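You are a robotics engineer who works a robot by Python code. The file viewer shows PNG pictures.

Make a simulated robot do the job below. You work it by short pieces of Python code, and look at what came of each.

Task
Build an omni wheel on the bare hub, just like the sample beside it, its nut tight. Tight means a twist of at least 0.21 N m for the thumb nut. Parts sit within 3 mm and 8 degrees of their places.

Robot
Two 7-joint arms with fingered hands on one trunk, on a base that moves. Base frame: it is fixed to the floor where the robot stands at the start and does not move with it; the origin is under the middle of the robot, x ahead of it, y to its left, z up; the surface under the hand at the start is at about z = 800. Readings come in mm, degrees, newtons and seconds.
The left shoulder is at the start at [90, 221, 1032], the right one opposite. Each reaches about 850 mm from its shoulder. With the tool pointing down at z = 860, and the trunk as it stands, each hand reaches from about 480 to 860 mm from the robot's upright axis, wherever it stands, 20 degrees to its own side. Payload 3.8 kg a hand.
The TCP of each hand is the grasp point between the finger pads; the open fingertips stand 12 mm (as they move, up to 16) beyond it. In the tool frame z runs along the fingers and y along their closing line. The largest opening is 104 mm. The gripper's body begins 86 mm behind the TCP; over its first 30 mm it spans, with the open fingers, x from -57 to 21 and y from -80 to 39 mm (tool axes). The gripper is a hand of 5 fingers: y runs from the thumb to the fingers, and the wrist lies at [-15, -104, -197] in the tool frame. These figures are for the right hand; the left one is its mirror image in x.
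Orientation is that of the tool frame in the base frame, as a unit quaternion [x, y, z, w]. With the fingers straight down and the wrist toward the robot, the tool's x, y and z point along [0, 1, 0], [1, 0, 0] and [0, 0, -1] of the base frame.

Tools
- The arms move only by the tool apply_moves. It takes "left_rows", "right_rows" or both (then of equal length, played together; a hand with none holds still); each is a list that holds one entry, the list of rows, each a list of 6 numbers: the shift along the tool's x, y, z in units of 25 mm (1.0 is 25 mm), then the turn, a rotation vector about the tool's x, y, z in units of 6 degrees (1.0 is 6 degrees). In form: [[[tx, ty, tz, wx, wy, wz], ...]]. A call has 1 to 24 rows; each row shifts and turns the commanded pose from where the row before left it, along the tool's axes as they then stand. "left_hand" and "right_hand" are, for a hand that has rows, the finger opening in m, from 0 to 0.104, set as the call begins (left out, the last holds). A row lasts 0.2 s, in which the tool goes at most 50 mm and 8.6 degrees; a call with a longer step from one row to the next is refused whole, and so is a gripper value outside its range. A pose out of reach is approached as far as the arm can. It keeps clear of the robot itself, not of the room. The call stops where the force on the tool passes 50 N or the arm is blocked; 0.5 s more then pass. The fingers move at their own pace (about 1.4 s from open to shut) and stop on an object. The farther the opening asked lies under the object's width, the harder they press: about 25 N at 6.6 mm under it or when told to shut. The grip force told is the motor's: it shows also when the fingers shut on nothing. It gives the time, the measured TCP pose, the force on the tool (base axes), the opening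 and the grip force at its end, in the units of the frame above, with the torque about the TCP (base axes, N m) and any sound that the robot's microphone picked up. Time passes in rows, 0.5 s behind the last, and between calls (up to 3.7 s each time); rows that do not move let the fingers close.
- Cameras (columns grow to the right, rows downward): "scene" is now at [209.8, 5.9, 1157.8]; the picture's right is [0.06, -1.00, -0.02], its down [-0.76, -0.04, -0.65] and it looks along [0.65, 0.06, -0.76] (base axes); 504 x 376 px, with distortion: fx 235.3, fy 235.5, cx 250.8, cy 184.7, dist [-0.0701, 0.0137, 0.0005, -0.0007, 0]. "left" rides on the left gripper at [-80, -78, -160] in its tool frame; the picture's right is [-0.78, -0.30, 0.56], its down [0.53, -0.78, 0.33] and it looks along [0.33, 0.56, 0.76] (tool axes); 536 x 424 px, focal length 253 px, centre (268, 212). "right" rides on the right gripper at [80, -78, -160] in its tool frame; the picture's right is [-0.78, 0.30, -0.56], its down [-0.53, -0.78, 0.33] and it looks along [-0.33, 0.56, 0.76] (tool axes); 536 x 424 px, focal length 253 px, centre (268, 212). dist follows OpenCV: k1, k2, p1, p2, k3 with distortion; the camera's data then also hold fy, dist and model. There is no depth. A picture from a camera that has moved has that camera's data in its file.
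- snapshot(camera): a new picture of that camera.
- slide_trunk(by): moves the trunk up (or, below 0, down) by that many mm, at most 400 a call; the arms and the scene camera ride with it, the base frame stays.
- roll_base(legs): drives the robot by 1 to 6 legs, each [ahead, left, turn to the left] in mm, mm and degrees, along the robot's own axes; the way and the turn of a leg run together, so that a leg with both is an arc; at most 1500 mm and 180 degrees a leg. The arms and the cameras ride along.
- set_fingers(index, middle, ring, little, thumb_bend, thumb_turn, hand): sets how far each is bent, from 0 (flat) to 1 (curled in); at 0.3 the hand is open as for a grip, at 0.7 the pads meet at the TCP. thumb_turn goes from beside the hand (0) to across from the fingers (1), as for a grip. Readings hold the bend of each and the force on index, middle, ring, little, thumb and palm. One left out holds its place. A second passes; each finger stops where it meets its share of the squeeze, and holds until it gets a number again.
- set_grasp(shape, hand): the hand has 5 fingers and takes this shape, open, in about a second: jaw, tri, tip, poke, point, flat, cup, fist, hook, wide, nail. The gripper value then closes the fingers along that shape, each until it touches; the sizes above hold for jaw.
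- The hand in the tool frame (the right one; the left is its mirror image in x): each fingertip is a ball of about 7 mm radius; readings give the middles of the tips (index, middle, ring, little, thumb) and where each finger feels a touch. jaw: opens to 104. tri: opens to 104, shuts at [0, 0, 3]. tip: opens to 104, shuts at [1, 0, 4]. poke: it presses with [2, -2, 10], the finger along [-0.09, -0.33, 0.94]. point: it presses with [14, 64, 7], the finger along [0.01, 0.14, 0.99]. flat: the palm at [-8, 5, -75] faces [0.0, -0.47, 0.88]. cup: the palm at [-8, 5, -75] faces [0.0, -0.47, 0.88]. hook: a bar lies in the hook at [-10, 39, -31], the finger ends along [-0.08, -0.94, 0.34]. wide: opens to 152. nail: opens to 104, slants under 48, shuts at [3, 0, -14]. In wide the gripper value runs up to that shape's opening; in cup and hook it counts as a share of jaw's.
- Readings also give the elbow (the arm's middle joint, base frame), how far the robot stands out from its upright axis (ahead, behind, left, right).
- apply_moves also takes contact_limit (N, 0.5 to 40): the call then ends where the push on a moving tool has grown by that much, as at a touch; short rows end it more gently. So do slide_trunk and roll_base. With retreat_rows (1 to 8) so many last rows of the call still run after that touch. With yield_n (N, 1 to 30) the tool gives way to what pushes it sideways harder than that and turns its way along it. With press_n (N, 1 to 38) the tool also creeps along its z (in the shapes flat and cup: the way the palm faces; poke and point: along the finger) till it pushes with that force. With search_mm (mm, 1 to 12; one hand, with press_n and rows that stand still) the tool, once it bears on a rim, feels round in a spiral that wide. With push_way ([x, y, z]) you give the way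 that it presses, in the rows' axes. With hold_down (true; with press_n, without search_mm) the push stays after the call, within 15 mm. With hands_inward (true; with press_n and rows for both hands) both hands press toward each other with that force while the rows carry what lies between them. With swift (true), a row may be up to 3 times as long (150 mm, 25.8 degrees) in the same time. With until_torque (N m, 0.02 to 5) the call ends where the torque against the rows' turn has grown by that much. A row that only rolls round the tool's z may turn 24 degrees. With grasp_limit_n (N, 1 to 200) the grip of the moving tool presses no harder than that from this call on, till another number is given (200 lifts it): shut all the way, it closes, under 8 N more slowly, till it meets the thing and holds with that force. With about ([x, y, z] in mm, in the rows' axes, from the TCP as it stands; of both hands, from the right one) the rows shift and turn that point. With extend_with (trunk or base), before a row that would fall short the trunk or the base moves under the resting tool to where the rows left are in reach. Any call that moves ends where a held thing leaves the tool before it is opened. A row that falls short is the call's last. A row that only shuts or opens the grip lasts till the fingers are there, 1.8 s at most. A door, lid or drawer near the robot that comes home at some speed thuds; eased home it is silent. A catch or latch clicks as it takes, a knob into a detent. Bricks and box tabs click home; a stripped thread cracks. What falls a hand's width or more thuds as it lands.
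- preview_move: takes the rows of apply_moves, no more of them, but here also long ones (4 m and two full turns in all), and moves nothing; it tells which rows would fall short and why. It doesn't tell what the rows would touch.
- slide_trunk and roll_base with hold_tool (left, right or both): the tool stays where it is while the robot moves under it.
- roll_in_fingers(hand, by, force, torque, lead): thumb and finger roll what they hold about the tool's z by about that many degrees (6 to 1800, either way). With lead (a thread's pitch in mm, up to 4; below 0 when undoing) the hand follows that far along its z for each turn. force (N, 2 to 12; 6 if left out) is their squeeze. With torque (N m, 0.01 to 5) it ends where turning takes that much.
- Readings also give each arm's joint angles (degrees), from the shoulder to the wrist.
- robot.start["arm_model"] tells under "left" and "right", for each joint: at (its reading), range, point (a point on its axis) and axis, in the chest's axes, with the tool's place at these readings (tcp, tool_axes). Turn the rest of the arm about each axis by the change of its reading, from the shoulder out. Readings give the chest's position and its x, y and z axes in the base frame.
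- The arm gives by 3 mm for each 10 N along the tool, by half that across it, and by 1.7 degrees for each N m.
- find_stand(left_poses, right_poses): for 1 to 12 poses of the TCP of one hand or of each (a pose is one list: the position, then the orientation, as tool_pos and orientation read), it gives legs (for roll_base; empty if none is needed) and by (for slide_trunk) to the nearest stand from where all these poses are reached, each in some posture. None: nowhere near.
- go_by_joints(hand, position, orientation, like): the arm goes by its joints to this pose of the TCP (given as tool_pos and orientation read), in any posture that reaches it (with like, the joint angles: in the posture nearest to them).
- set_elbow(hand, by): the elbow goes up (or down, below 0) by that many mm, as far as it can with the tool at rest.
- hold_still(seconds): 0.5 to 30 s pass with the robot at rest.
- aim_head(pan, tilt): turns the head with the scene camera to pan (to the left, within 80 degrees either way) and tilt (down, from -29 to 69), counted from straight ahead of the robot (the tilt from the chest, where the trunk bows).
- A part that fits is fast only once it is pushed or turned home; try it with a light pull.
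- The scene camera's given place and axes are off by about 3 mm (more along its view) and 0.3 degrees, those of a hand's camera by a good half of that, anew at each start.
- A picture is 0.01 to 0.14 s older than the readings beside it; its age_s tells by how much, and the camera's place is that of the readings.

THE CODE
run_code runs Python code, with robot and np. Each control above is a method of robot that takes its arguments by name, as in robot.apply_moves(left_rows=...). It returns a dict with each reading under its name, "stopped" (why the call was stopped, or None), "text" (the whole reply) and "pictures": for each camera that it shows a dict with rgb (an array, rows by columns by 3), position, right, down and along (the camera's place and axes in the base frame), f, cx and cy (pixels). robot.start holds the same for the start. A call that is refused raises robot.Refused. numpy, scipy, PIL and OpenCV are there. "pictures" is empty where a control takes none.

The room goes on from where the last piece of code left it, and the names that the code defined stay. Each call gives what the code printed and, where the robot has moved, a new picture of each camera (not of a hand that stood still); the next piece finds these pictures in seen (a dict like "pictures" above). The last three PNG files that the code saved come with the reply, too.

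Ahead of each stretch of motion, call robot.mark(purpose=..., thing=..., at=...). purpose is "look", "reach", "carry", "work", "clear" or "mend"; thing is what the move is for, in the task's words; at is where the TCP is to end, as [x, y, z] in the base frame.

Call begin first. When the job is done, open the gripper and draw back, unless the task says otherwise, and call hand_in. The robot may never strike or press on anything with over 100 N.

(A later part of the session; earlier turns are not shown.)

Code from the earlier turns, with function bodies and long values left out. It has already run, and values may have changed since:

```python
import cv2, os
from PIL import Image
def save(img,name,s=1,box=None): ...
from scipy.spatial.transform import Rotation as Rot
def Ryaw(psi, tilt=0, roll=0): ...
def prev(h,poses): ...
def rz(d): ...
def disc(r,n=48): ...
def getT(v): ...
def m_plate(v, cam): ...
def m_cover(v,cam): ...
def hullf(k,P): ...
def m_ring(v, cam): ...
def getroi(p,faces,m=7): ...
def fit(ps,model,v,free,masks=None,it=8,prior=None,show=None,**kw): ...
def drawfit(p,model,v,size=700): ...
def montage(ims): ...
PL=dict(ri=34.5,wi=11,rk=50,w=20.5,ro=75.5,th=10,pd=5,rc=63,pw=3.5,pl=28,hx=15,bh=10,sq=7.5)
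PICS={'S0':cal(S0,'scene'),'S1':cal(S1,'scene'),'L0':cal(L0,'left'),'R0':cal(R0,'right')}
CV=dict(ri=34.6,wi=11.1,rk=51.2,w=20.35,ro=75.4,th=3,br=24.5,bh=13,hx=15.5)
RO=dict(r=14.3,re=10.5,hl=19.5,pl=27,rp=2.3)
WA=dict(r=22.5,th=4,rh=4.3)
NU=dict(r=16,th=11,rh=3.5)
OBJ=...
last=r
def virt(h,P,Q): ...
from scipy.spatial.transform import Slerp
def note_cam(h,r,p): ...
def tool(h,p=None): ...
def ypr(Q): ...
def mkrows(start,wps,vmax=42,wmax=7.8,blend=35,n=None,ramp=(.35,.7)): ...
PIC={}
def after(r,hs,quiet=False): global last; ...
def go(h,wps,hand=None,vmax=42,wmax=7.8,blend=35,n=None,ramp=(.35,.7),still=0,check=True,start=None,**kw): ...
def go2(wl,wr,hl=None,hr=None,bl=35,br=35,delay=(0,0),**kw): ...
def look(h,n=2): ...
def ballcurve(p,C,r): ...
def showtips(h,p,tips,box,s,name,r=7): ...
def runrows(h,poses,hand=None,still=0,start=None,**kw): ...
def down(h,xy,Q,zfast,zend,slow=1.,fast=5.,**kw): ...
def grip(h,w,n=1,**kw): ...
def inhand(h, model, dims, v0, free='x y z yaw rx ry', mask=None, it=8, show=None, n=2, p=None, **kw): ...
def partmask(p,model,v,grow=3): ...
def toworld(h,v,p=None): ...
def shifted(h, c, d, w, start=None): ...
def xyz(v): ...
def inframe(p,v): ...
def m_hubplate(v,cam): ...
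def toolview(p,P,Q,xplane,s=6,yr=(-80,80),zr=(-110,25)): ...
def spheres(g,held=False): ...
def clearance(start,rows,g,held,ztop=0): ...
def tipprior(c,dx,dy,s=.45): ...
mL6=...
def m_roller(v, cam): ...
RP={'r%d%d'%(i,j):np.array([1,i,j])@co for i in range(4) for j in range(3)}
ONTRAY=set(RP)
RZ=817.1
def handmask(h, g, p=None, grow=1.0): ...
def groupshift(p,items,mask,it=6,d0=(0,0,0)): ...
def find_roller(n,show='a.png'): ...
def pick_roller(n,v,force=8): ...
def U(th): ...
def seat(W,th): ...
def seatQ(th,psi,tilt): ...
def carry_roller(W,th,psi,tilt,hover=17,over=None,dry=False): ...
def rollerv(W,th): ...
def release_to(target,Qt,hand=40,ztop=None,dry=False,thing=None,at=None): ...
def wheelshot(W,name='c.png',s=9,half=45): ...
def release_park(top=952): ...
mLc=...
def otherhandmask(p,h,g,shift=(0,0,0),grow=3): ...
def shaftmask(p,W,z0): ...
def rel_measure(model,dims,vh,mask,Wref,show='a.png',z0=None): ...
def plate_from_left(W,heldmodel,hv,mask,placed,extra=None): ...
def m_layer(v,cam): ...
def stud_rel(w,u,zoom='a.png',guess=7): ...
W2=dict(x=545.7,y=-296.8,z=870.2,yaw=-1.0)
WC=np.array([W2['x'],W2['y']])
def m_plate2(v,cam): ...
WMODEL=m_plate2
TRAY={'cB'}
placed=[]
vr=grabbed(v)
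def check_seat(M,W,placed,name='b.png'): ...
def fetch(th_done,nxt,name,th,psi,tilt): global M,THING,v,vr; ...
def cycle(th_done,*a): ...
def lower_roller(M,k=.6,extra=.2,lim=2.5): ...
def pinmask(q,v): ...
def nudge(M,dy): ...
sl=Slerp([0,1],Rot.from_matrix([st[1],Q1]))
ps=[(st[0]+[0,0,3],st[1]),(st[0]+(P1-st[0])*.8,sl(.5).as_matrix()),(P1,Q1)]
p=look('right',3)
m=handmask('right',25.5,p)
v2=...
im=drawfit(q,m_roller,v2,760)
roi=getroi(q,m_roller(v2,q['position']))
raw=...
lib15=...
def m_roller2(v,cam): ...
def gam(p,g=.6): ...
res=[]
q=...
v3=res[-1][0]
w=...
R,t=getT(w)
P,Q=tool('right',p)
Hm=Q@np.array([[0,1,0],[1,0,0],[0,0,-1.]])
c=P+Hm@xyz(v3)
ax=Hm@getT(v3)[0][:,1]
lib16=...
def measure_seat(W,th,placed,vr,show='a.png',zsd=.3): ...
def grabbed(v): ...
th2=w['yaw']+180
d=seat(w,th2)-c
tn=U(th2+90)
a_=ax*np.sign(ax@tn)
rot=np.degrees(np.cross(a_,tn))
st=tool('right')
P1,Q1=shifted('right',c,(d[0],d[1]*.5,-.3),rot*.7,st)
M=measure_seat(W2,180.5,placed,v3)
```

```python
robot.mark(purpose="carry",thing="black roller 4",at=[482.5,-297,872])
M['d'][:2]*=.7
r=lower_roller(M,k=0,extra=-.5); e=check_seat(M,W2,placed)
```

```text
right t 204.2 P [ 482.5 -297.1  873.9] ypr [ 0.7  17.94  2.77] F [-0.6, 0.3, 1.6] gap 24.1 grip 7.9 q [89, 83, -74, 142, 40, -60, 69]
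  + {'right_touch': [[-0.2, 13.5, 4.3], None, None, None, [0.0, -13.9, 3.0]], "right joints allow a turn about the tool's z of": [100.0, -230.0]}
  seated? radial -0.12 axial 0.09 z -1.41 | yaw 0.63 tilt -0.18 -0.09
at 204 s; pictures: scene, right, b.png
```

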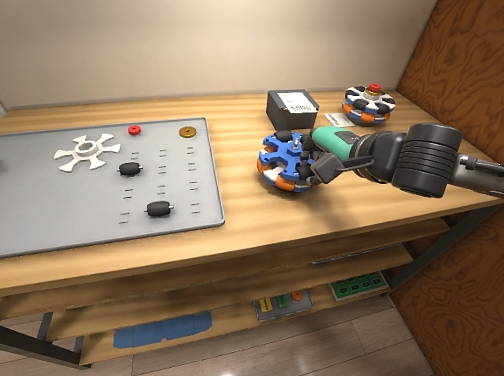

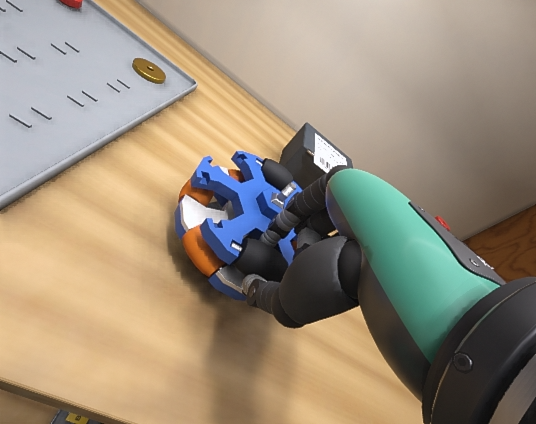

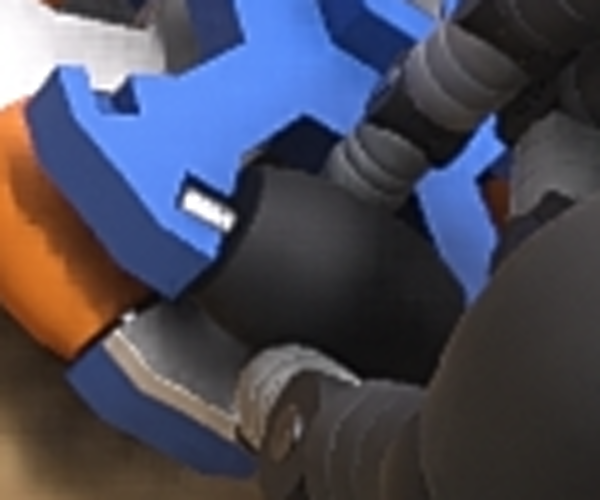

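```python
placed[:]=[0.5,300.5,240.5]
fetch(180.5,'r01','black roller 5',120.5,-59.5,22)
```

```text
top 926 rows 13 clear 17.0
right t 208.3 P [498.1 -13.4 849.1] ypr [-2.21  0.24 -0.21] F [0.1, -0.6, -0.1] gap 38.9 grip 0.1 q [99, 14, -82, 108, 48, -97, 86]
  + {"right joints allow a turn about the tool's z of": [110.0, -210.0]}
shift [1.53 0.23 1.88] [0.11 0.09 0.13] 0.15 | x=499.34(0.07) y=-14.14(0.07) yaw=-1.93(0.27) err [11.4] last 0.02 | off grid [0.17 0.17]
right t 209.6 P [497.9 -16.1 823.2] ypr [-2.85  0.11 -0.24] F [0.6, 1.0, 0.0] gap 38.9 grip 0.1 q [97, 15, -84, 107, 45, -95, 86]
  + {"right joints allow a turn about the tool's z of": [110.0, -220.0]}
right t 211.1 P [498.  -16.4 823.3] ypr [-2.85  0.12 -0.24] F [0.0, -0.1, 0.4] gap 24.8 grip 8.2 q [97, 15, -84, 107, 45, -95, 86]
  + {'left_mean force': [0.03, -0.04, 0.03], 'right_mean force': [0.14, 0.07, -0.09], 'right_touch': [[-0.5, 14.1, 3.8], None, None, None, [0.5, -14.0, 2.8]], "right joints allow a turn about the tool's z of": [110.0, -220.0]}
  tips [-0.4, 17.6, 3.4] [-8.9, -4.2, -55.7] [-0.2, -20.4, 3.0] ff [6.7, 0.0, 0.0, 0.0, 6.6, 0.0]
  axis under TCP by 2.85 (0.18)
  in hand: x=-1.41(0.14) y=1.32(0.11) z=-2.76(0.22) yaw=-2.22(0.31) rx=-0.83(0.43) err [10.6] last 0.11
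top 927 rows 13 clear (np.float64(52.4), np.float64(22.4))
right t 214.2 P [ 511.7 -244.3  887.4] ypr [-5.940e+01  2.161e+01 -1.000e-02] F [-0.2, 0.6, -1.0] gap 24.5 grip 7.9 q [140, 21, -123, 114, 73, -106, 138]
  + {'right_touch': [[0.3, 12.9, 3.8], None, None, None, [0.0, -13.8, 2.9]], "right joints allow a turn about the tool's z of": [40.0, -290.0]}
  in hand: x=-2.21(0.15) y=2.01(0.11) z=-2.84(0.14) yaw=-1.76(0.32) rx=-0.78(0.47) err [11.5] last 0.22
  plate x=544.36(0.06) y=-297.31(0.13) z=871.86(0.12) yaw=0.02(0.09) err [13.0] last 0.06
  to seat: radial -0.51 axial 0.30 z -16.03 rot [ 0.04 -0.07  1.34]
at 214 s; pictures: scene, right, a.png
```

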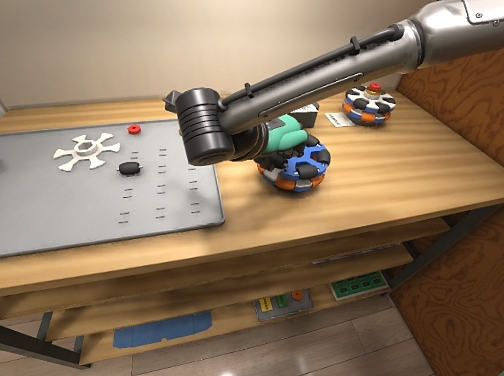

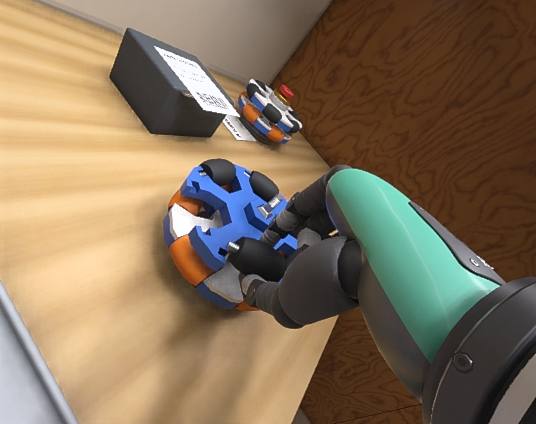

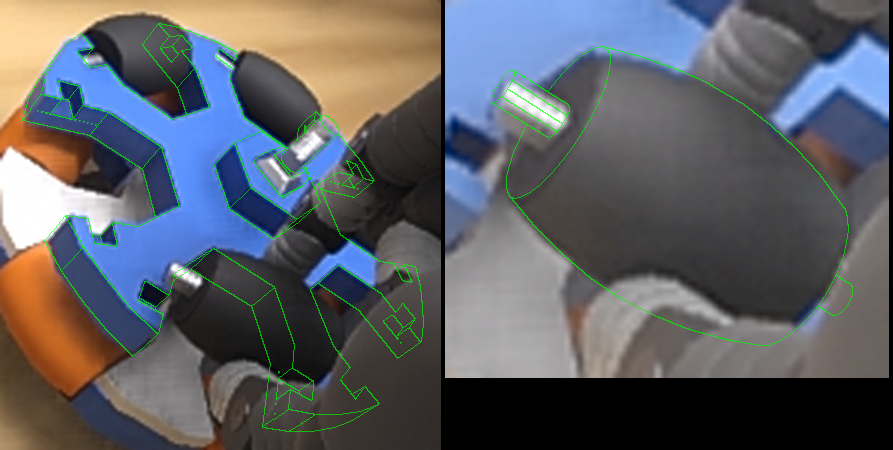

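```python
M['d'][:2]*=.2; M['d'][2]+=.4
r=lower_roller(M,k=0,extra=-.3); e=check_seat(M,W2,placed)
```

```text
right t 215.8 P [ 513.5 -244.6  883.1] ypr [-59.47  21.65  -0.06] F [0.4, -0.9, -0.4] gap 24.4 grip 7.8 q [139, 21, -123, 114, 73, -106, 138]
STOPPED stopped in row 6 (right hand): the force on the tool changed by as much as was asked; the commanded pose now lies on the row's line, as far along as the tool got
  + {'right_touch': [[0.1, 12.7, 3.3], None, None, None, [-0.3, -14.0, 3.2]], "right joints allow a turn about the tool's z of": [40.0, -290.0], 'stopped in row 6 (right hand)': "the force on the tool changed by as much as was asked; the commanded pose now lies on the row's line, as far along as the tool got"}
  seated? radial 0.17 axial 1.69 z -11.17 | yaw 0.02 tilt -0.38 0.04
at 216 s; pictures: scene, right, b.png
```

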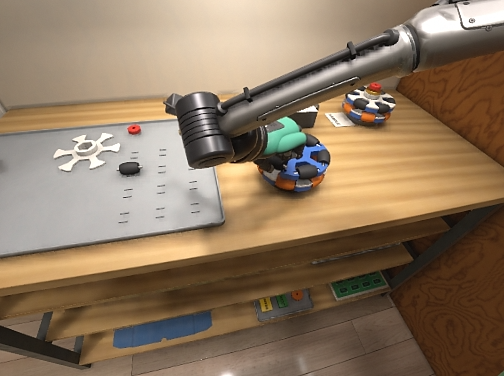

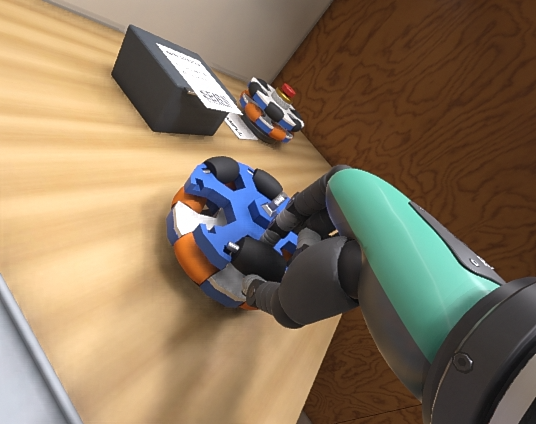

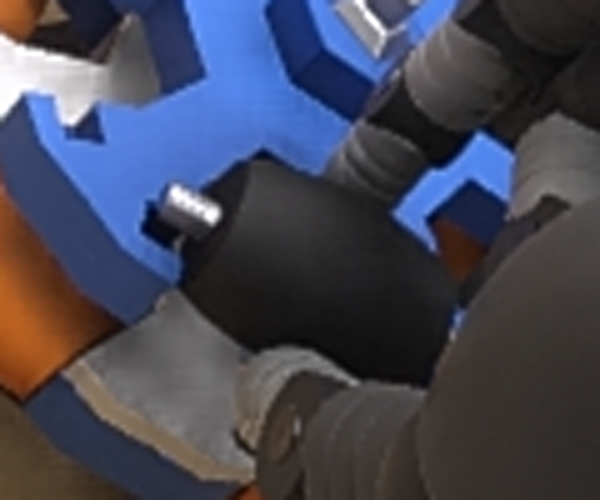

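```python
robot.mark(purpose="mend",thing="black roller 5",at=[512.3,-245.3,872])
st=tool('right'); P,Q=st; sh=U(120+90)*1.35+U(120)*0.3
r=runrows('right',[(P+sh-[0,0,z],Q) for z in (.3,1.5,3)],start=st,contact_limit=3)
e=check_seat(M,W2,placed)
if np.abs(e[:2]-[-.3,.3]).max()<.9:
    st=tool('right'); P,Q=st; sh=(U(210)*(e[1]-.3)+U(120)*(e[0]+.3))*.7; D=-e[2]-.6
    r=runrows('right',[(P+sh-[0,0,z],Q) for z in np.linspace(0,D,6)[1:]],start=st,contact_limit=3)
    e=check_seat(M,W2,placed)
```

```text
right t 216.9 P [ 511.6 -244.1  879.1] ypr [-59.46  21.55   0.  ] F [0.6, 1.7, 0.1] gap 23.1 grip 7.5 q [139, 21, -123, 114, 73, -106, 139]
  + {'right_touch': [[-0.5, 13.7, 4.0], None, None, None, [0.1, -13.4, 3.1]], "right joints allow a turn about the tool's z of": [40.0, -290.0]}
  seated? radial -0.67 axial 1.06 z -9.35 | yaw 0.87 tilt -0.35 0.04
right t 218.8 P [ 511.4 -244.4  872.1] ypr [-5.932e+01  2.164e+01  5.000e-02] F [1.4, 1.0, 0.8] gap 23.2 grip 7.9 q [138, 21, -123, 114, 72, -106, 140]
STOPPED stopped in row 5 (right hand): the force on the tool changed by as much as was asked; the commanded pose now lies on the row's line, as far along as the tool got
  + {'right_touch': [[0.1, 13.6, 3.6], None, None, None, [-0.1, -14.3, 3.3]], "right joints allow a turn about the tool's z of": [40.0, -290.0], 'stopped in row 5 (right hand)': "the force on the tool changed by as much as was asked; the commanded pose now lies on the row's line, as far along as the tool got"}
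  seated? radial -1.33 axial 0.28 z -1.12 | yaw 1.07 tilt -0.43 0.22
at 219 s; pictures: scene, right, b.png
```

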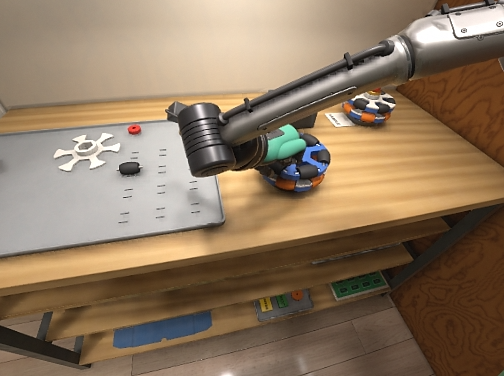

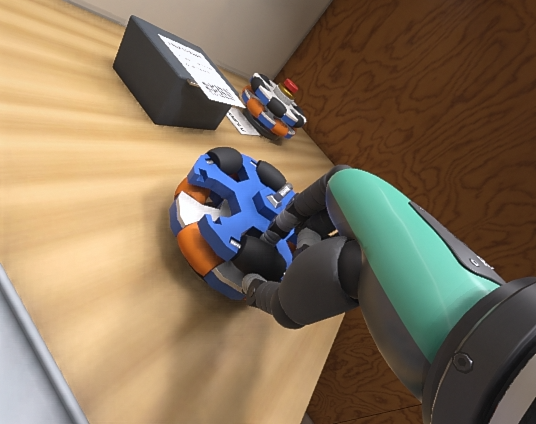

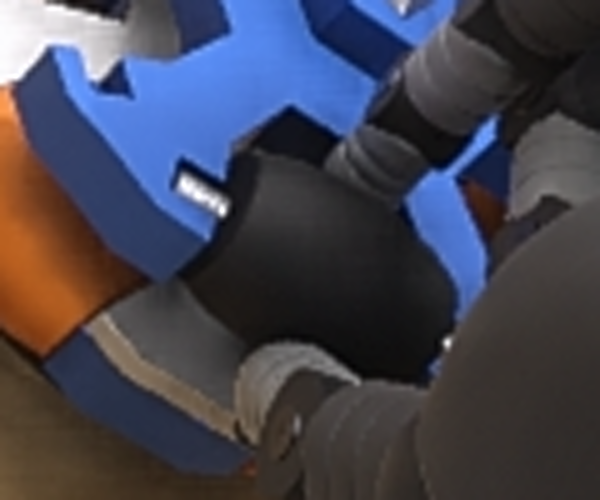

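```python
W2.update(yaw=1.0); placed[:]=[1,301,241,181]
fetch(121,'r20','black roller 6',61,61,25)
save(PIC['right']['rgb'],'b.png',5,(85,215,320,424))
```

```text
top 924 rows 14 clear 17.2
right t 223.2 P [625.6  44.9 850.2] ypr [-2.89 -0.11 -0.21] F [0.1, 0.1, 0.7] gap 40.8 grip 0.1 q [113, -5, -97, 65, 64, -74, 74]
  + {"right joints allow a turn about the tool's z of": [30.0, -90.0]}
shift [-1.29 -1.57  0.34] [0.1  0.11 0.17] 0.01 | x=623.90(0.05) y=45.22(0.07) yaw=-3.14(0.23) err [10.1] last 0.17 | off grid [-0.06  0.07]
right t 224.8 P [625.2  46.3 822.1] ypr [-2.39  0.07  0.28] F [0.1, -0.1, -0.3] gap 40.8 grip 0.1 q [106, -4, -92, 66, 56, -75, 74]
  + {"right joints allow a turn about the tool's z of": [30.0, -90.0]}
right t 226.5 P [625.7  46.3 821.9] ypr [-2.39  0.12  0.3 ] F [2.4, -1.3, 1.1] gap 23.4 grip 7.7 q [106, -4, -92, 66, 55, -75, 74]
  + {'left_mean force': [0.12, 0.0, 0.1], 'right_mean force': [0.92, -0.12, 0.27], 'right_touch': [[0.0, 13.0, 3.5], None, None, None, [-0.3, -14.3, 1.6]], "right joints allow a turn about the tool's z of": [30.0, -90.0]}
  tips [0.0, 16.5, 4.1] [-7.9, -3.5, -55.6] [-0.5, -20.4, 3.4] ff [8.5, 0.0, 0.1, 0.1, 6.8, 0.0]
  axis under TCP by 3.15 (0.06)
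  in hand: x=-1.82(0.14) y=0.10(0.10) z=-3.05(0.18) yaw=-1.89(0.30) rx=0.59(0.40) err [9.0] last 0.13
top 926 rows 14 clear (np.float64(55.8), np.float64(23.2))
right t 229.9 P [ 575.8 -240.6  887.4] ypr [ 60.64 -25.39  -0.09] F [0.5, 0.8, 0.6] gap 23.3 grip 8.2 q [107, 34, -78, 77, 92, -91, -21]
  + {'right_touch': [[-0.3, 12.6, 3.7], None, None, None, [0.0, -14.4, 1.9]], "right joints allow a turn about the tool's z of": [160.0, -50.0]}
  in hand: x=-2.33(0.10) y=0.16(0.09) z=-3.08(0.14) yaw=-1.36(0.27) rx=0.16(0.33) err [12.5] last 0.25
  plate x=546.21(0.03) y=-298.13(0.04) z=872.51(0.07) yaw=-1.20(0.04) err [13.7] last 0.03
  to seat: radial 1.70 axial -4.52 z -17.09 rot [ 0.28  0.45 -0.54]
at 230 s; pictures: scene, right, a.png, b.png
```

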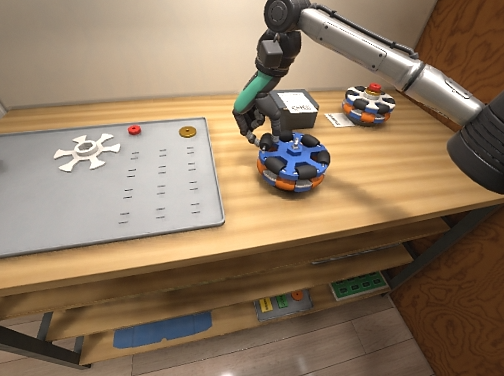

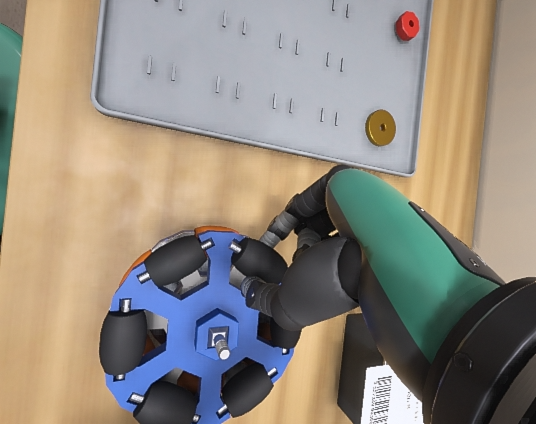

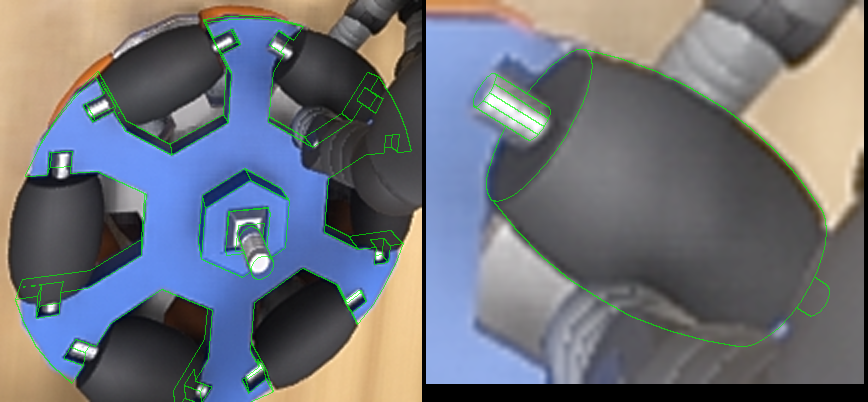

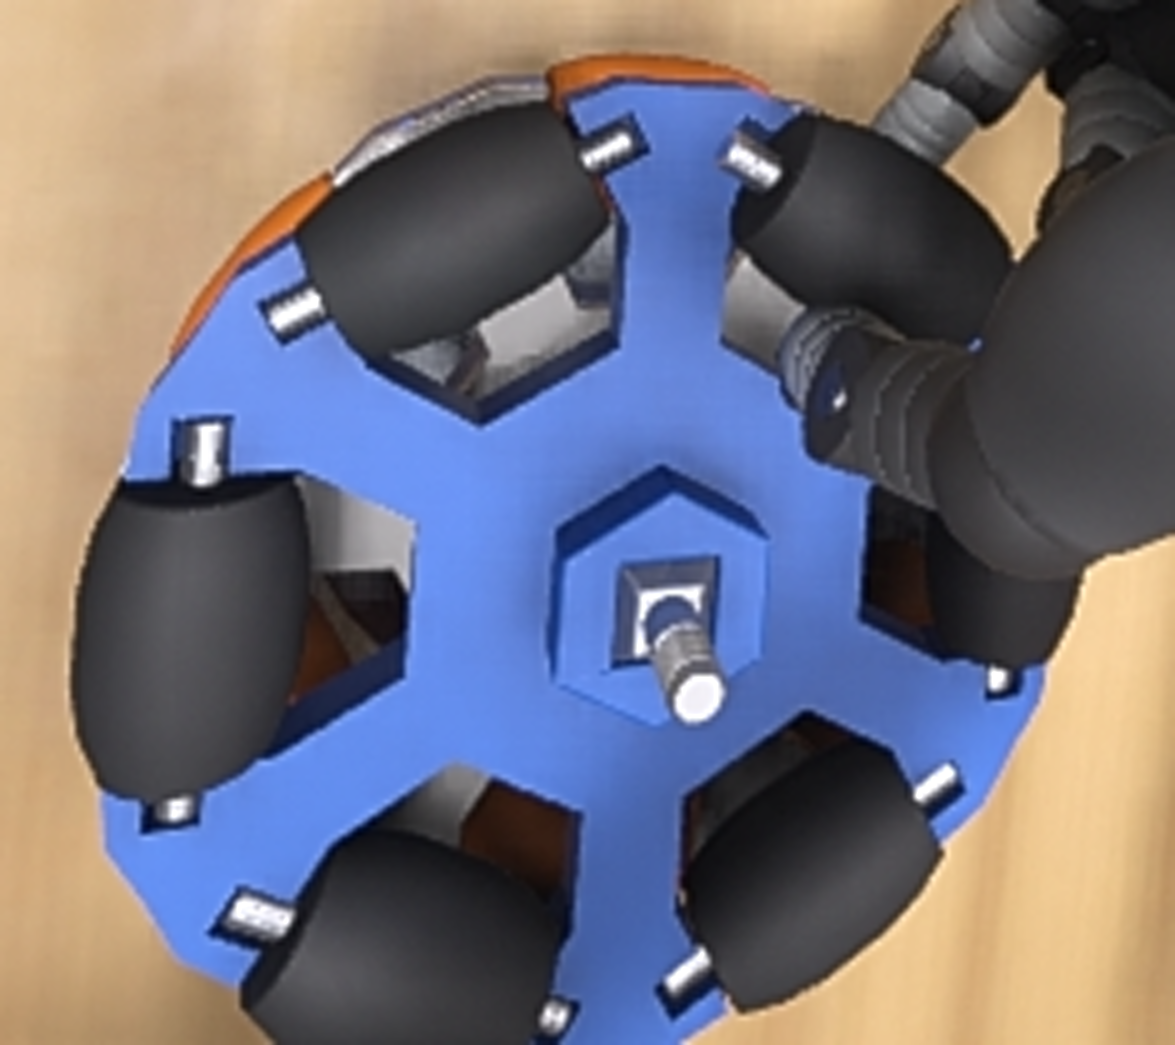

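```python
W2.update(x=545.5,y=-297.5,z=872,yaw=-1.2); placed[:]=[-1.2,298.8,238.8,178.8,118.8]
st=M['st']; d=M['d']; P1=st[0]+[d[0]*.9,d[1]*.9,0]
r=runrows('right',[(P1-[0,0,.3],st[1]),(P1-[0,0,1.8],st[1])],start=st,contact_limit=3)
M=measure_seat(W2,58.8,placed,M['v'],show=None)
assert np.linalg.norm(M['d'][:2])<2
M['d'][:2]*=.7
r=lower_roller(M,k=0,extra=-.3,lim=3); e=check_seat(M,W2,placed)
```

```text
right t 230.8 P [ 579.2 -242.8  884.6] ypr [ 60.48 -25.32  -0.11] F [0.8, -0.9, 0.2] gap 23.3 grip 7.8 q [107, 33, -78, 76, 92, -91, -21]
  + {'right_touch': [[0.5, 13.6, 3.0], None, None, None, [0.4, -14.8, 3.1]], "right joints allow a turn about the tool's z of": [160.0, -50.0]}
  in hand: x=-2.39(0.10) y=0.27(0.10) z=-3.12(0.14) yaw=-0.71(0.30) rx=-0.07(0.37) err [13.1] last 0.33
  plate x=545.69(0.03) y=-299.31(0.04) z=870.77(0.07) yaw=-1.36(0.04) err [13.7] last 0.00
  to seat: radial 0.52 axial -0.93 z -15.96 rot [ 0.25  0.4  -1.22]
right t 233.2 P [ 581.5 -240.9  873.2] ypr [ 60.6  -25.34  -0.18] F [-0.9, -0.6, 1.5] gap 23.0 grip 8.1 q [106, 33, -78, 76, 91, -90, -22]
STOPPED stopped in row 8 (right hand): the force on the tool changed by as much as was asked; the commanded pose now lies on the row's line, as far along as the tool got
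  + {'right_touch': [[0.7, 12.2, 4.3], None, None, None, [0.5, -16.6, 3.1]], "right joints allow a turn about the tool's z of": [160.0, -50.0], 'stopped in row 8 (right hand)': "the force on the tool changed by as much as was asked; the commanded pose now lies on the row's line, as far along as the tool got"}
  seated? radial -1.22 axial -0.10 z -3.20 | yaw -1.70 tilt -0.61 0.46
at 233 s; pictures: scene, right, b.png
```

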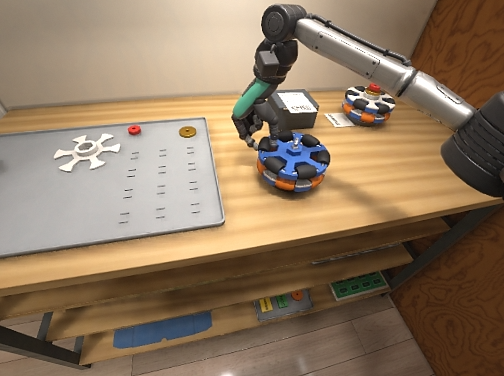

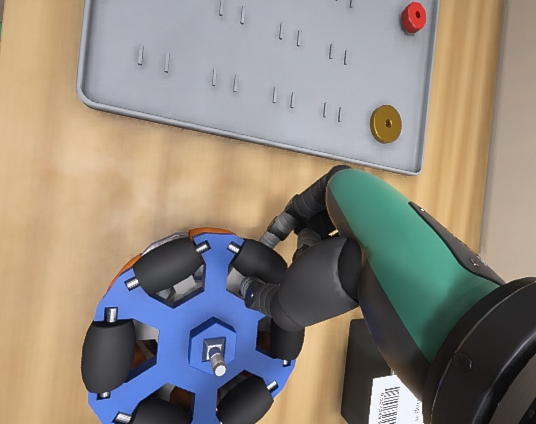

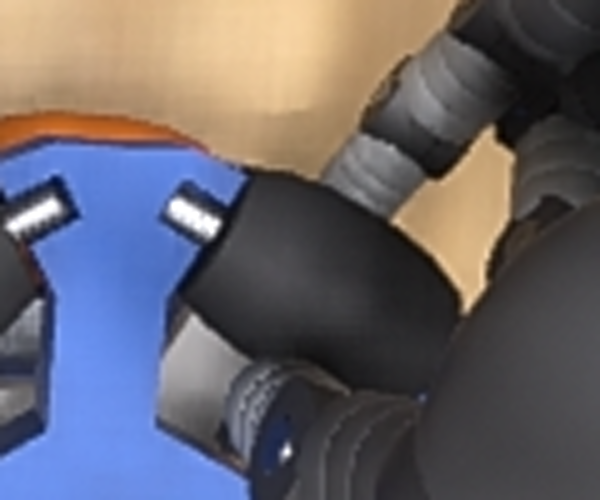

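```python
st=tool('right'); P,Q=st; sh=U(58.8)*(-1.5)
r=runrows('right',[(P+sh-[0,0,z],Q) for z in (.5,1.3,2.1,2.9)],start=st,contact_limit=3.5)
e=check_seat(M,W2,placed)
```

```text
right t 234.3 P [ 579.5 -241.1  869.4] ypr [ 60.6  -25.32  -0.15] F [0.6, 0.5, 2.7] gap 22.6 grip 8.2 q [105, 33, -78, 76, 91, -90, -21]
  + {'right_touch': [[-0.4, 11.9, 4.0], None, None, None, [0.3, -15.8, 2.4]], "right joints allow a turn about the tool's z of": [160.0, -50.0]}
  seated? radial 0.41 axial 0.46 z -0.24 | yaw -0.62 tilt -0.13 0.00
at 234 s; pictures: scene, b.png
```

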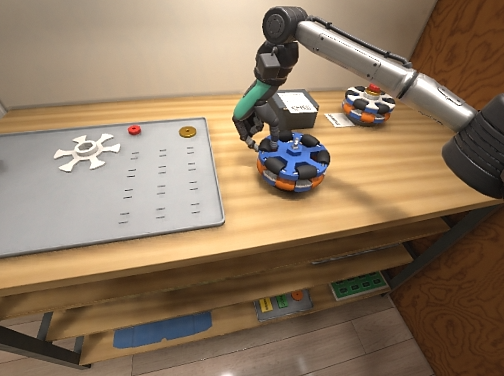

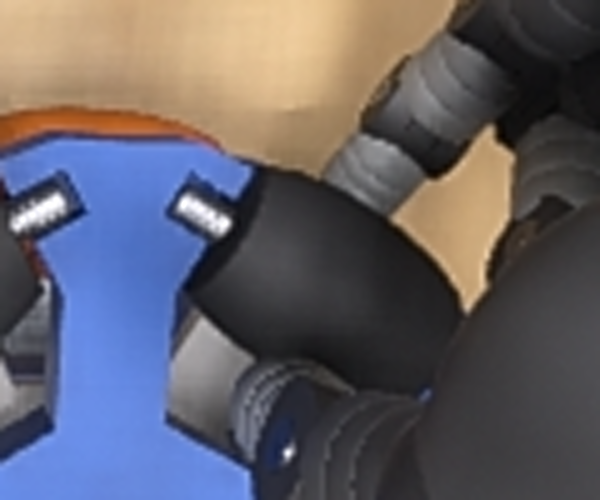

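```python
placed.append(58.8); B_=OBJ['cB']['v']
robot.mark(purpose="reach",thing="second white cover",at=[727.5,156.1,821])
P,Q=tool('right'); Bk=P-Q[:,2]*30
r=go2([((B_['x'],B_['y']+5,900),Ryaw(-36)),((B_['x'],B_['y'],858),Ryaw(-36))],[(Bk,Q),((Bk[0],Bk[1],955),Q),((520,-480,950),Ryaw(30))],hl=62,hr=40,bl=30,br=[14,28],delay=(2,1))
p=look('right',3); PICS['R8']=p
m=np.ones(p['rgb'].shape[:2],np.uint8)
for t_ in placed: m=m*partmask(p,m_roller,rollerv(W2,t_),4)
wR=fit(p,WMODEL,dict(PL,**W2),'x y z yaw rx ry',m,it=9); print(wR['_txt']); wR['_cam']=p['raw']['position']
save(p['rgb'],'a.png',6,(50,45,215,190))
p=look('left',2); vc=fit(p,m_cover,dict(CV,**B_),'x y z yaw',mL6,it=9); print(vc['_txt'])
```

```text
left t 238.6 P [726.5 157.4 859.6] ypr [-35.78   0.23  -0.28] F [0.5, 1.4, 0.5] gap 60.6 grip 0.0 q [102, 45, -79, 64, 93, -60, -16]
right t 238.6 P [ 518.9 -482.4  951. ] ypr [30.31  0.04  0.32] F [0.7, -0.5, -0.1] gap 38.8 grip 0.0 q [99, 80, -63, 94, 103, -75, -20]
  + {"left joints allow a turn about the tool's z of": [30.0, -120.0], "right joints allow a turn about the tool's z of": [180.0, -70.0]}
x=544.64(0.07) y=-297.26(0.09) z=872.64(0.12) yaw=-1.10(0.07) rx=-0.21(0.09) ry=0.10(0.10) err [12.6] last 0.05
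x=725.60(0.02) y=155.81(0.02) z=808.10(0.04) yaw=-2.35(0.02) err [8.1] last 0.14
at 239 s; pictures: scene, right, left, a.png
```

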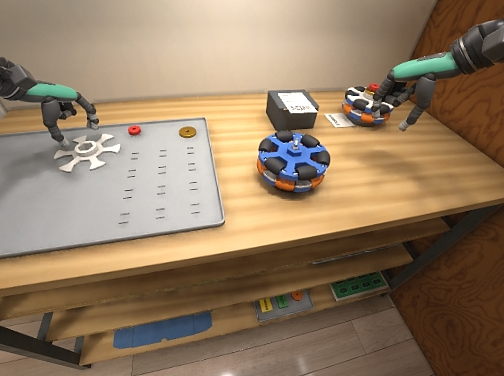

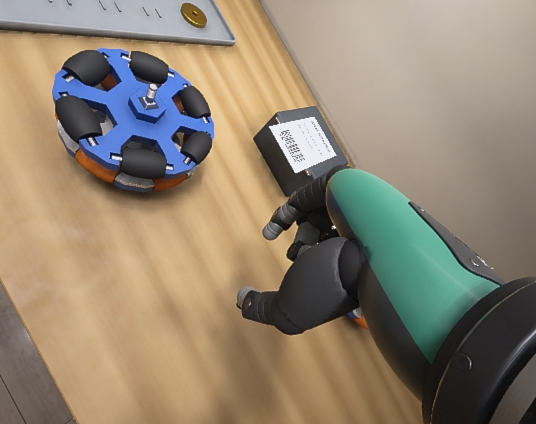

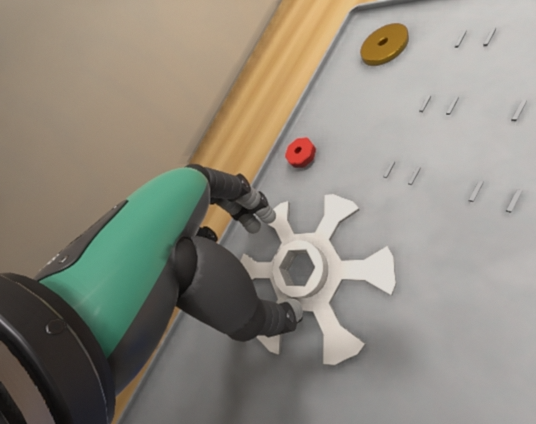

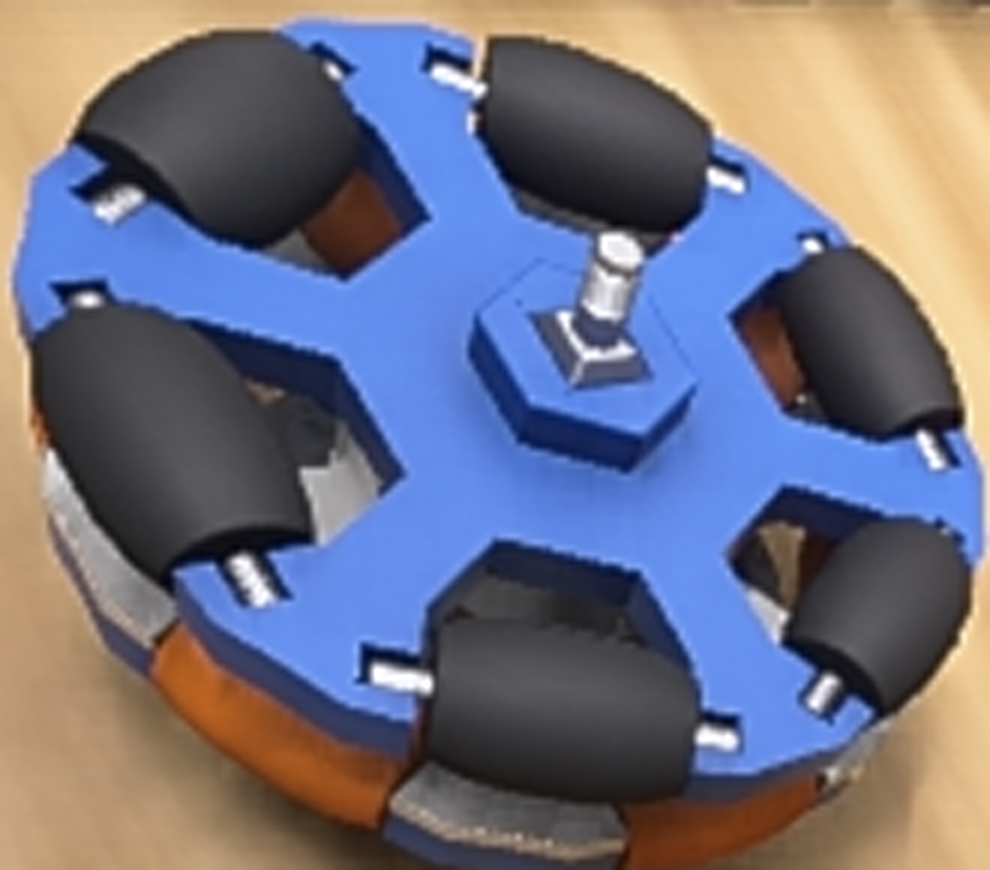

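```python
st=tool('left'); P=st[0]; Q=Ryaw(-36); T=xyz(vc)+[0,0,13.6]-Q@np.array([0,0.5,0])
ps=[(np.r_[P[:2]+(T[:2]-P[:2])*a,P[2]+(T[2]-P[2])*b],Q) for a,b in ((.7,.12),(1,.38),(1,.66),(1,.85),(1,.95),(1,1))]
r=runrows('left',ps,start=st); assert not r['stopped']
r=grip('left',30,n=3,grasp_limit_n=11)
vh=inhand('left',m_cover,CV,dict(x=0.7,y=-.2,z=-13.2,yaw=33.6),mask=mLc,it=9)
assert abs(vh['yaw']-33.6)<4 and abs(vh['x'])<3 and abs(vh['y'])<3 and r['left_grasp_force']>7
psi=-1.1-vh['yaw']-.2; Q1=Ryaw(psi); T=np.r_[WC+[1,0],911]-Q1@np.array([vh['y'],vh['x'],0])
robot.mark(purpose="carry",thing="second white cover",at=[round(T[0],1),round(T[1],1),889])
P,Q=tool('left')
r=go('left',[((P[0],P[1],890),Q),((T[0]+5,T[1]+15,955),Q1),((T[0],T[1],932),Q1),(T,Q1)],blend=[45,25,10],vmax=45)
vh,w,u=rel_measure(m_cover,CV,vh,mLc,wR)
```

```text
left t 240.1 P [726.2 152.8 819.7] ypr [-3.626e+01 -3.000e-02  2.700e-01] F [-0.2, 0.2, 0.0] gap 60.6 grip 0.0 q [100, 45, -81, 64, 93, -56, -16]
  + {'left_touch': [None, [12.6, 38.8, 11.7], None, None, None], "left joints allow a turn about the tool's z of": [30.0, -120.0]}
left t 241.7 P [726.  153.  819.4] ypr [-36.24  -0.09   0.26] F [-0.5, 0.3, -0.2] gap 41.9 grip 10.9 q [100, 45, -81, 64, 93, -56, -16]
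  + {'left_mean force': [0.09, -0.15, 0.1], 'left_touch': [[-6.7, 23.1, 3.9], [8.3, 24.3, 4.0], None, None, [0.1, -23.4, 2.8]], 'right_mean force': [-0.12, -0.08, -0.05], "left joints allow a turn about the tool's z of": [30.0, -120.0]}
  tips [-8.5, 27.9, 4.0] [8.9, 27.7, 4.6] [0.1, -29.1, 2.8] ff [4.5, 5.5, 0.0, 0.1, 10.1, 0.0]
  in hand: x=0.47(0.03) y=1.79(0.02) z=-12.37(0.04) yaw=34.76(0.03) rx=0.11(0.06) ry=-0.11(0.07) err [8.6] last 0.06
left t 245.1 P [ 546.4 -296.4  909.1] ypr [-3.616e+01 -3.000e-02 -1.900e-01] F [0.2, 0.0, -0.9] gap 41.8 grip 10.9 q [115, -3, -88, 71, 72, -67, 47]
  + {'left_touch': [[-6.1, 22.5, 4.1], [7.9, 24.6, 4.3], None, None, [1.4, -23.3, 2.4]], "left joints allow a turn about the tool's z of": [70.0, -50.0]}
  in hand: x=0.70(0.03) y=2.36(0.03) z=-12.18(0.04) yaw=33.65(0.03) rx=0.14(0.06) ry=-0.43(0.06) err [9.9] last 0.05
  left : {'x': 548.35, 'y': -294.95, 'z': 896.92, 'yaw': -2.51, 'rx': -0.27, 'ry': -0.3}
  right: x=548.10(0.07) y=-295.34(0.08) z=897.51(0.11) yaw=-2.68(0.04) rx=-0.10(0.07) ry=-0.39(0.07) err [14.3] last 0.03
  right cam moved [0.1 0.2 0.1]  offset to target [ -3.46  -1.92 -24.87] yaw 1.59
at 245 s; pictures: scene, left, a.png
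```

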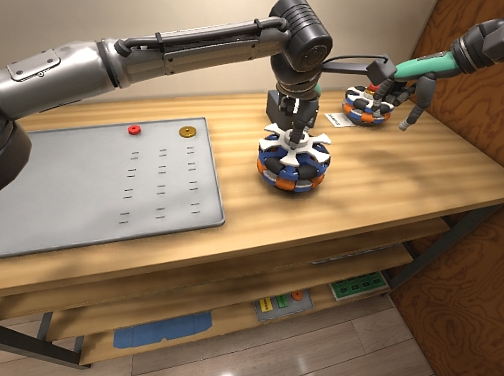

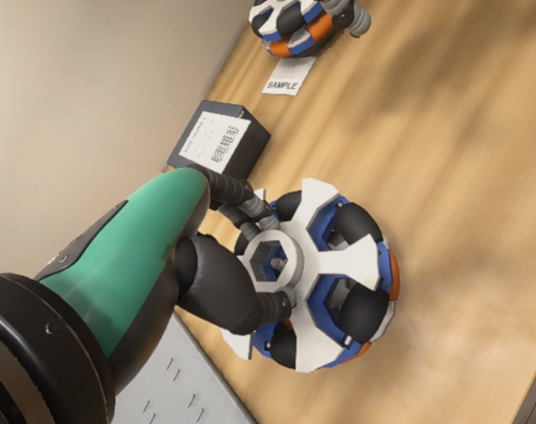

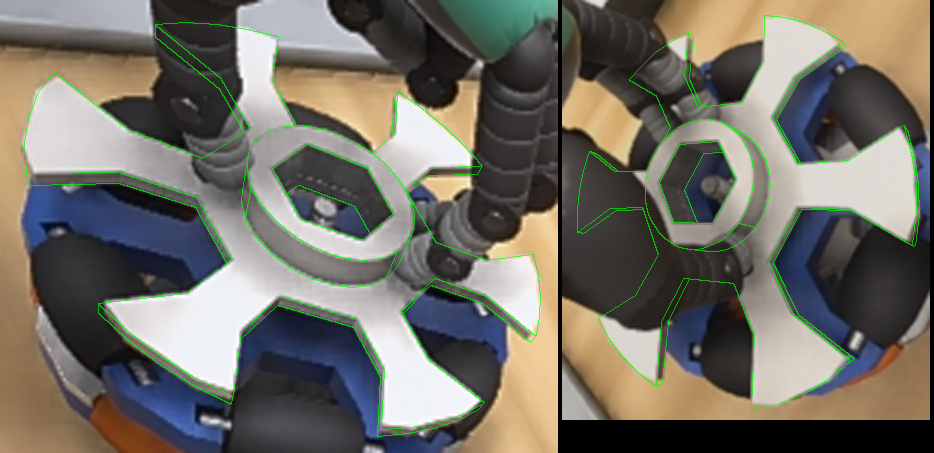

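```python
st=tool('left'); d=xyz(wR)-xyz(u); P1,Q1=shifted('left',xyz(w),(d[0],d[1],0),(0,.3,1.55),st); D=-d[2]-18
r=runrows('left',[(P1-[0,0,D*a],Q1) for a in (.15,.6,1)],start=st,contact_limit=4)
vh,w,u=rel_measure(m_cover,CV,vh,mLc,wR,z0=890)
p=PIC['left']; m=mLc*partmask(p,m_cover,dict(CV,**w),2)*shaftmask(p,dict(x=w['x'],y=w['y']),885)
for t_ in placed: m=m*partmask(p,m_roller,rollerv(dict(W2,x=w['x'],y=w['y']),t_),2)
wl=fit(p,m_plate,dict(PL,x=w['x'],y=w['y'],z=w['z']+wR['z']-u['z'],yaw=-1.1),'x y yaw',m,it=8,show='b.png'); print(wl['_txt'],'left says',np.round(xyz(wl)-xyz(w),2),round(wl['yaw']-w['yaw'],2))
```

```text
left t 246.4 P [ 542.3 -299.5  902.7] ypr [-34.36  -0.59  -0.29] F [0.2, -0.2, -0.6] gap 41.1 grip 10.9 q [116, -4, -90, 72, 72, -67, 50]
  + {'left_touch': [[-7.0, 22.6, 4.9], [7.4, 24.2, 4.1], None, None, [-0.2, -24.0, 2.9]], "left joints allow a turn about the tool's z of": [70.0, -50.0]}
  in hand: x=0.68(0.03) y=1.58(0.02) z=-12.48(0.05) yaw=33.91(0.02) rx=-1.48(0.06) ry=-0.05(0.05) err [10.5] last 0.07
  left : {'x': 543.64, 'y': -298.59, 'z': 890.21, 'yaw': -0.46, 'rx': -1.16, 'ry': 1.44}
  right: x=543.48(0.07) y=-298.04(0.07) z=890.07(0.10) yaw=-0.57(0.04) rx=-1.22(0.07) ry=1.58(0.07) err [14.1] last 0.08
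  right cam moved [ 0.2 -0.2 -0.3]  offset to target [  1.16   0.78 -17.44] yaw -0.52
x=545.37(0.07) y=-297.45(0.12) yaw=-1.25(0.19) err [7.6] last 0.18 left says [  1.73   1.14 -17.44] -0.79
at 246 s; pictures: scene, left, a.png, b.png
```

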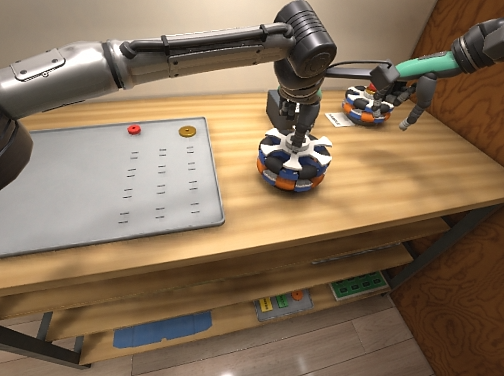

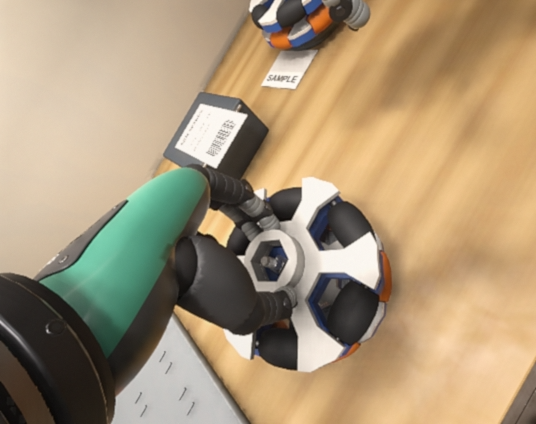

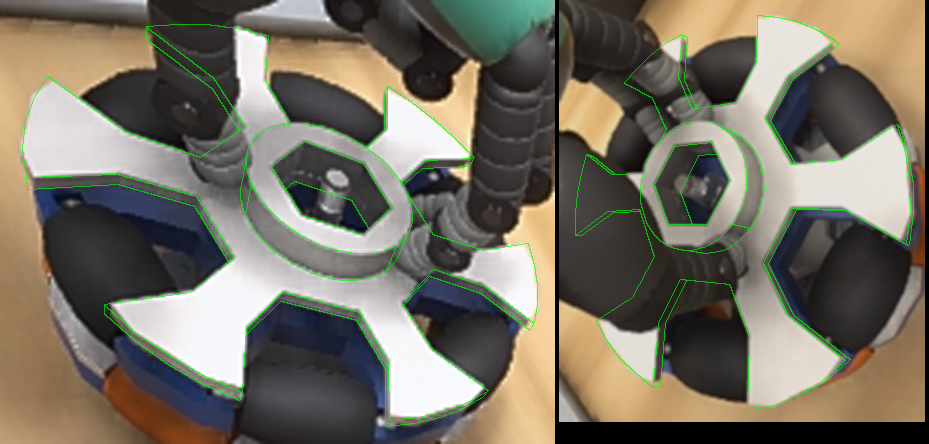

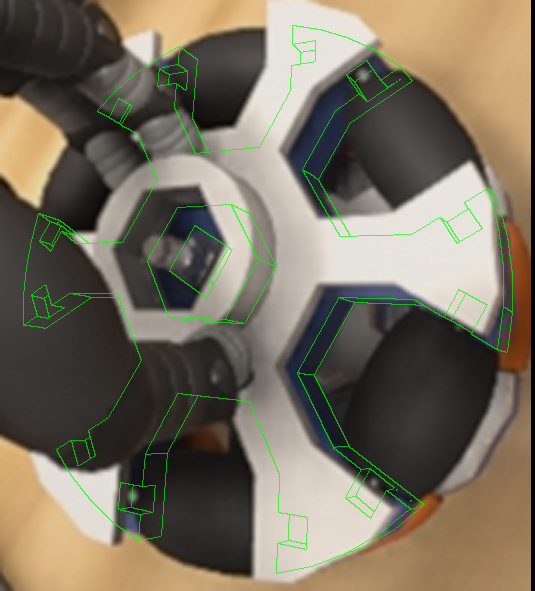

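```python
st=tool('left'); P1,Q1=shifted('left',xyz(w),(1.0,.7,-.5),(.9,-1.2,-.5),st)
r=runrows('left',[(P1,Q1)],start=st,still=1)
def both(show='a.png'):
    global vh,w,u
    vh,w,u=rel_measure(m_cover,CV,vh,mLc,wR,z0=890,show=show)
    p=PIC['left']; m=mLc*partmask(p,m_cover,dict(CV,**w),2)*shaftmask(p,dict(x=w['x'],y=w['y']),885)
    for t_ in placed: m=m*partmask(p,m_roller,rollerv(dict(W2,x=w['x'],y=w['y']),t_),2)
    wl=fit(p,m_plate,dict(PL,x=w['x'],y=w['y'],z=w['z']+wR['z']-u['z'],yaw=-1.1),'x y yaw',m,it=8); print('  left says',np.round(xyz(wl)-xyz(w),2),round(wl['yaw']-w['yaw'],2))
    return (xyz(wl)-xyz(w))*.4+(xyz(wR)-xyz(u))*.6,(wl['yaw']-w['yaw'])*.4+(wR['yaw']-u['yaw'])*.6
d,dy=both(None); print(d,dy)
```

```text
left t 247.0 P [ 542.9 -297.   903.8] ypr [-34.72   0.25   1.41] F [0.6, 0.2, -0.6] gap 41.1 grip 11.1 q [116, -4, -90, 72, 71, -67, 50]
  + {'left_touch': [[-7.0, 22.8, 4.1], [7.3, 24.9, 4.8], None, None, [0.0, -24.0, 3.0]], "left joints allow a turn about the tool's z of": [70.0, -50.0]}
  in hand: x=0.69(0.03) y=1.57(0.02) z=-12.56(0.05) yaw=33.89(0.03) rx=-1.52(0.05) ry=-0.15(0.05) err [10.7] last 0.08
  left : {'x': 544.55, 'y': -295.92, 'z': 891.24, 'yaw': -0.84, 'rx': -0.31, 'ry': -0.26}
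  right: x=544.56(0.06) y=-296.56(0.08) z=890.46(0.10) yaw=-1.06(0.04) rx=-0.26(0.08) ry=0.07(0.07) err [14.2] last 0.03
  right cam moved [ 0.1 -0.2 -0.1]  offset to target [  0.08  -0.7  -17.83] yaw -0.04
  left says [  0.25   0.11 -17.83] 0.22
[  0.14584331  -0.3790522  -17.82725684] 0.06435850892486177
at 247 s; pictures: scene
```

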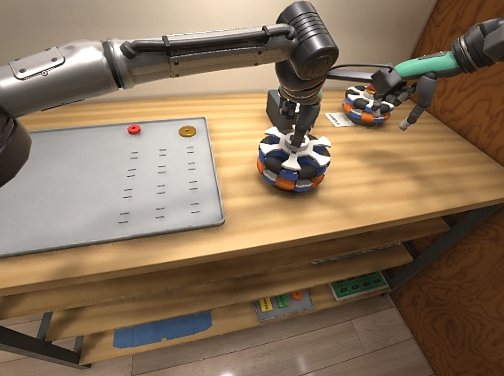

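```python
st=tool('left'); P1=st[0]+[.1,-.3,0]
zs=[1,2.5,4,5.5,7,8.5,10,11.5,12.7,13.7,14.6,15.5]
r=runrows('left',[(P1-[0,0,z],st[1]) for z in zs],start=st,contact_limit=4); print(r['left_moment'])
vh,w,u=rel_measure(m_cover,CV,vh,mLc,wR,z0=886)
```

```text
left t 249.7 P [ 542.5 -297.1  888.7] ypr [-34.82   0.22   1.43] F [1.4, 0.9, 1.3] gap 41.0 grip 10.7 q [115, -4, -91, 73, 70, -66, 51]
  + {'left_touch': [[-6.7, 22.4, 3.3], [7.5, 24.3, 5.2], None, None, [0.7, -24.0, 3.4]], "left joints allow a turn about the tool's z of": [70.0, -50.0]}
[-0.03, -0.03, 0.01]
  in hand: x=0.65(0.03) y=1.94(0.02) z=-12.36(0.05) yaw=33.68(0.03) rx=-1.20(0.06) ry=-0.03(0.06) err [10.7] last 0.10
  left : {'x': 544.34, 'y': -295.7, 'z': 876.44, 'yaw': -1.14, 'rx': 0.05, 'ry': -0.34}
  right: x=544.32(0.06) y=-297.29(0.08) z=877.26(0.12) yaw=-1.29(0.05) rx=0.16(0.09) ry=-0.32(0.09) err [14.4] last 0.01
  right cam moved [0.1 0.1 0. ]  offset to target [ 0.32  0.03 -4.63] yaw 0.19
at 250 s; pictures: scene, left, a.png
```

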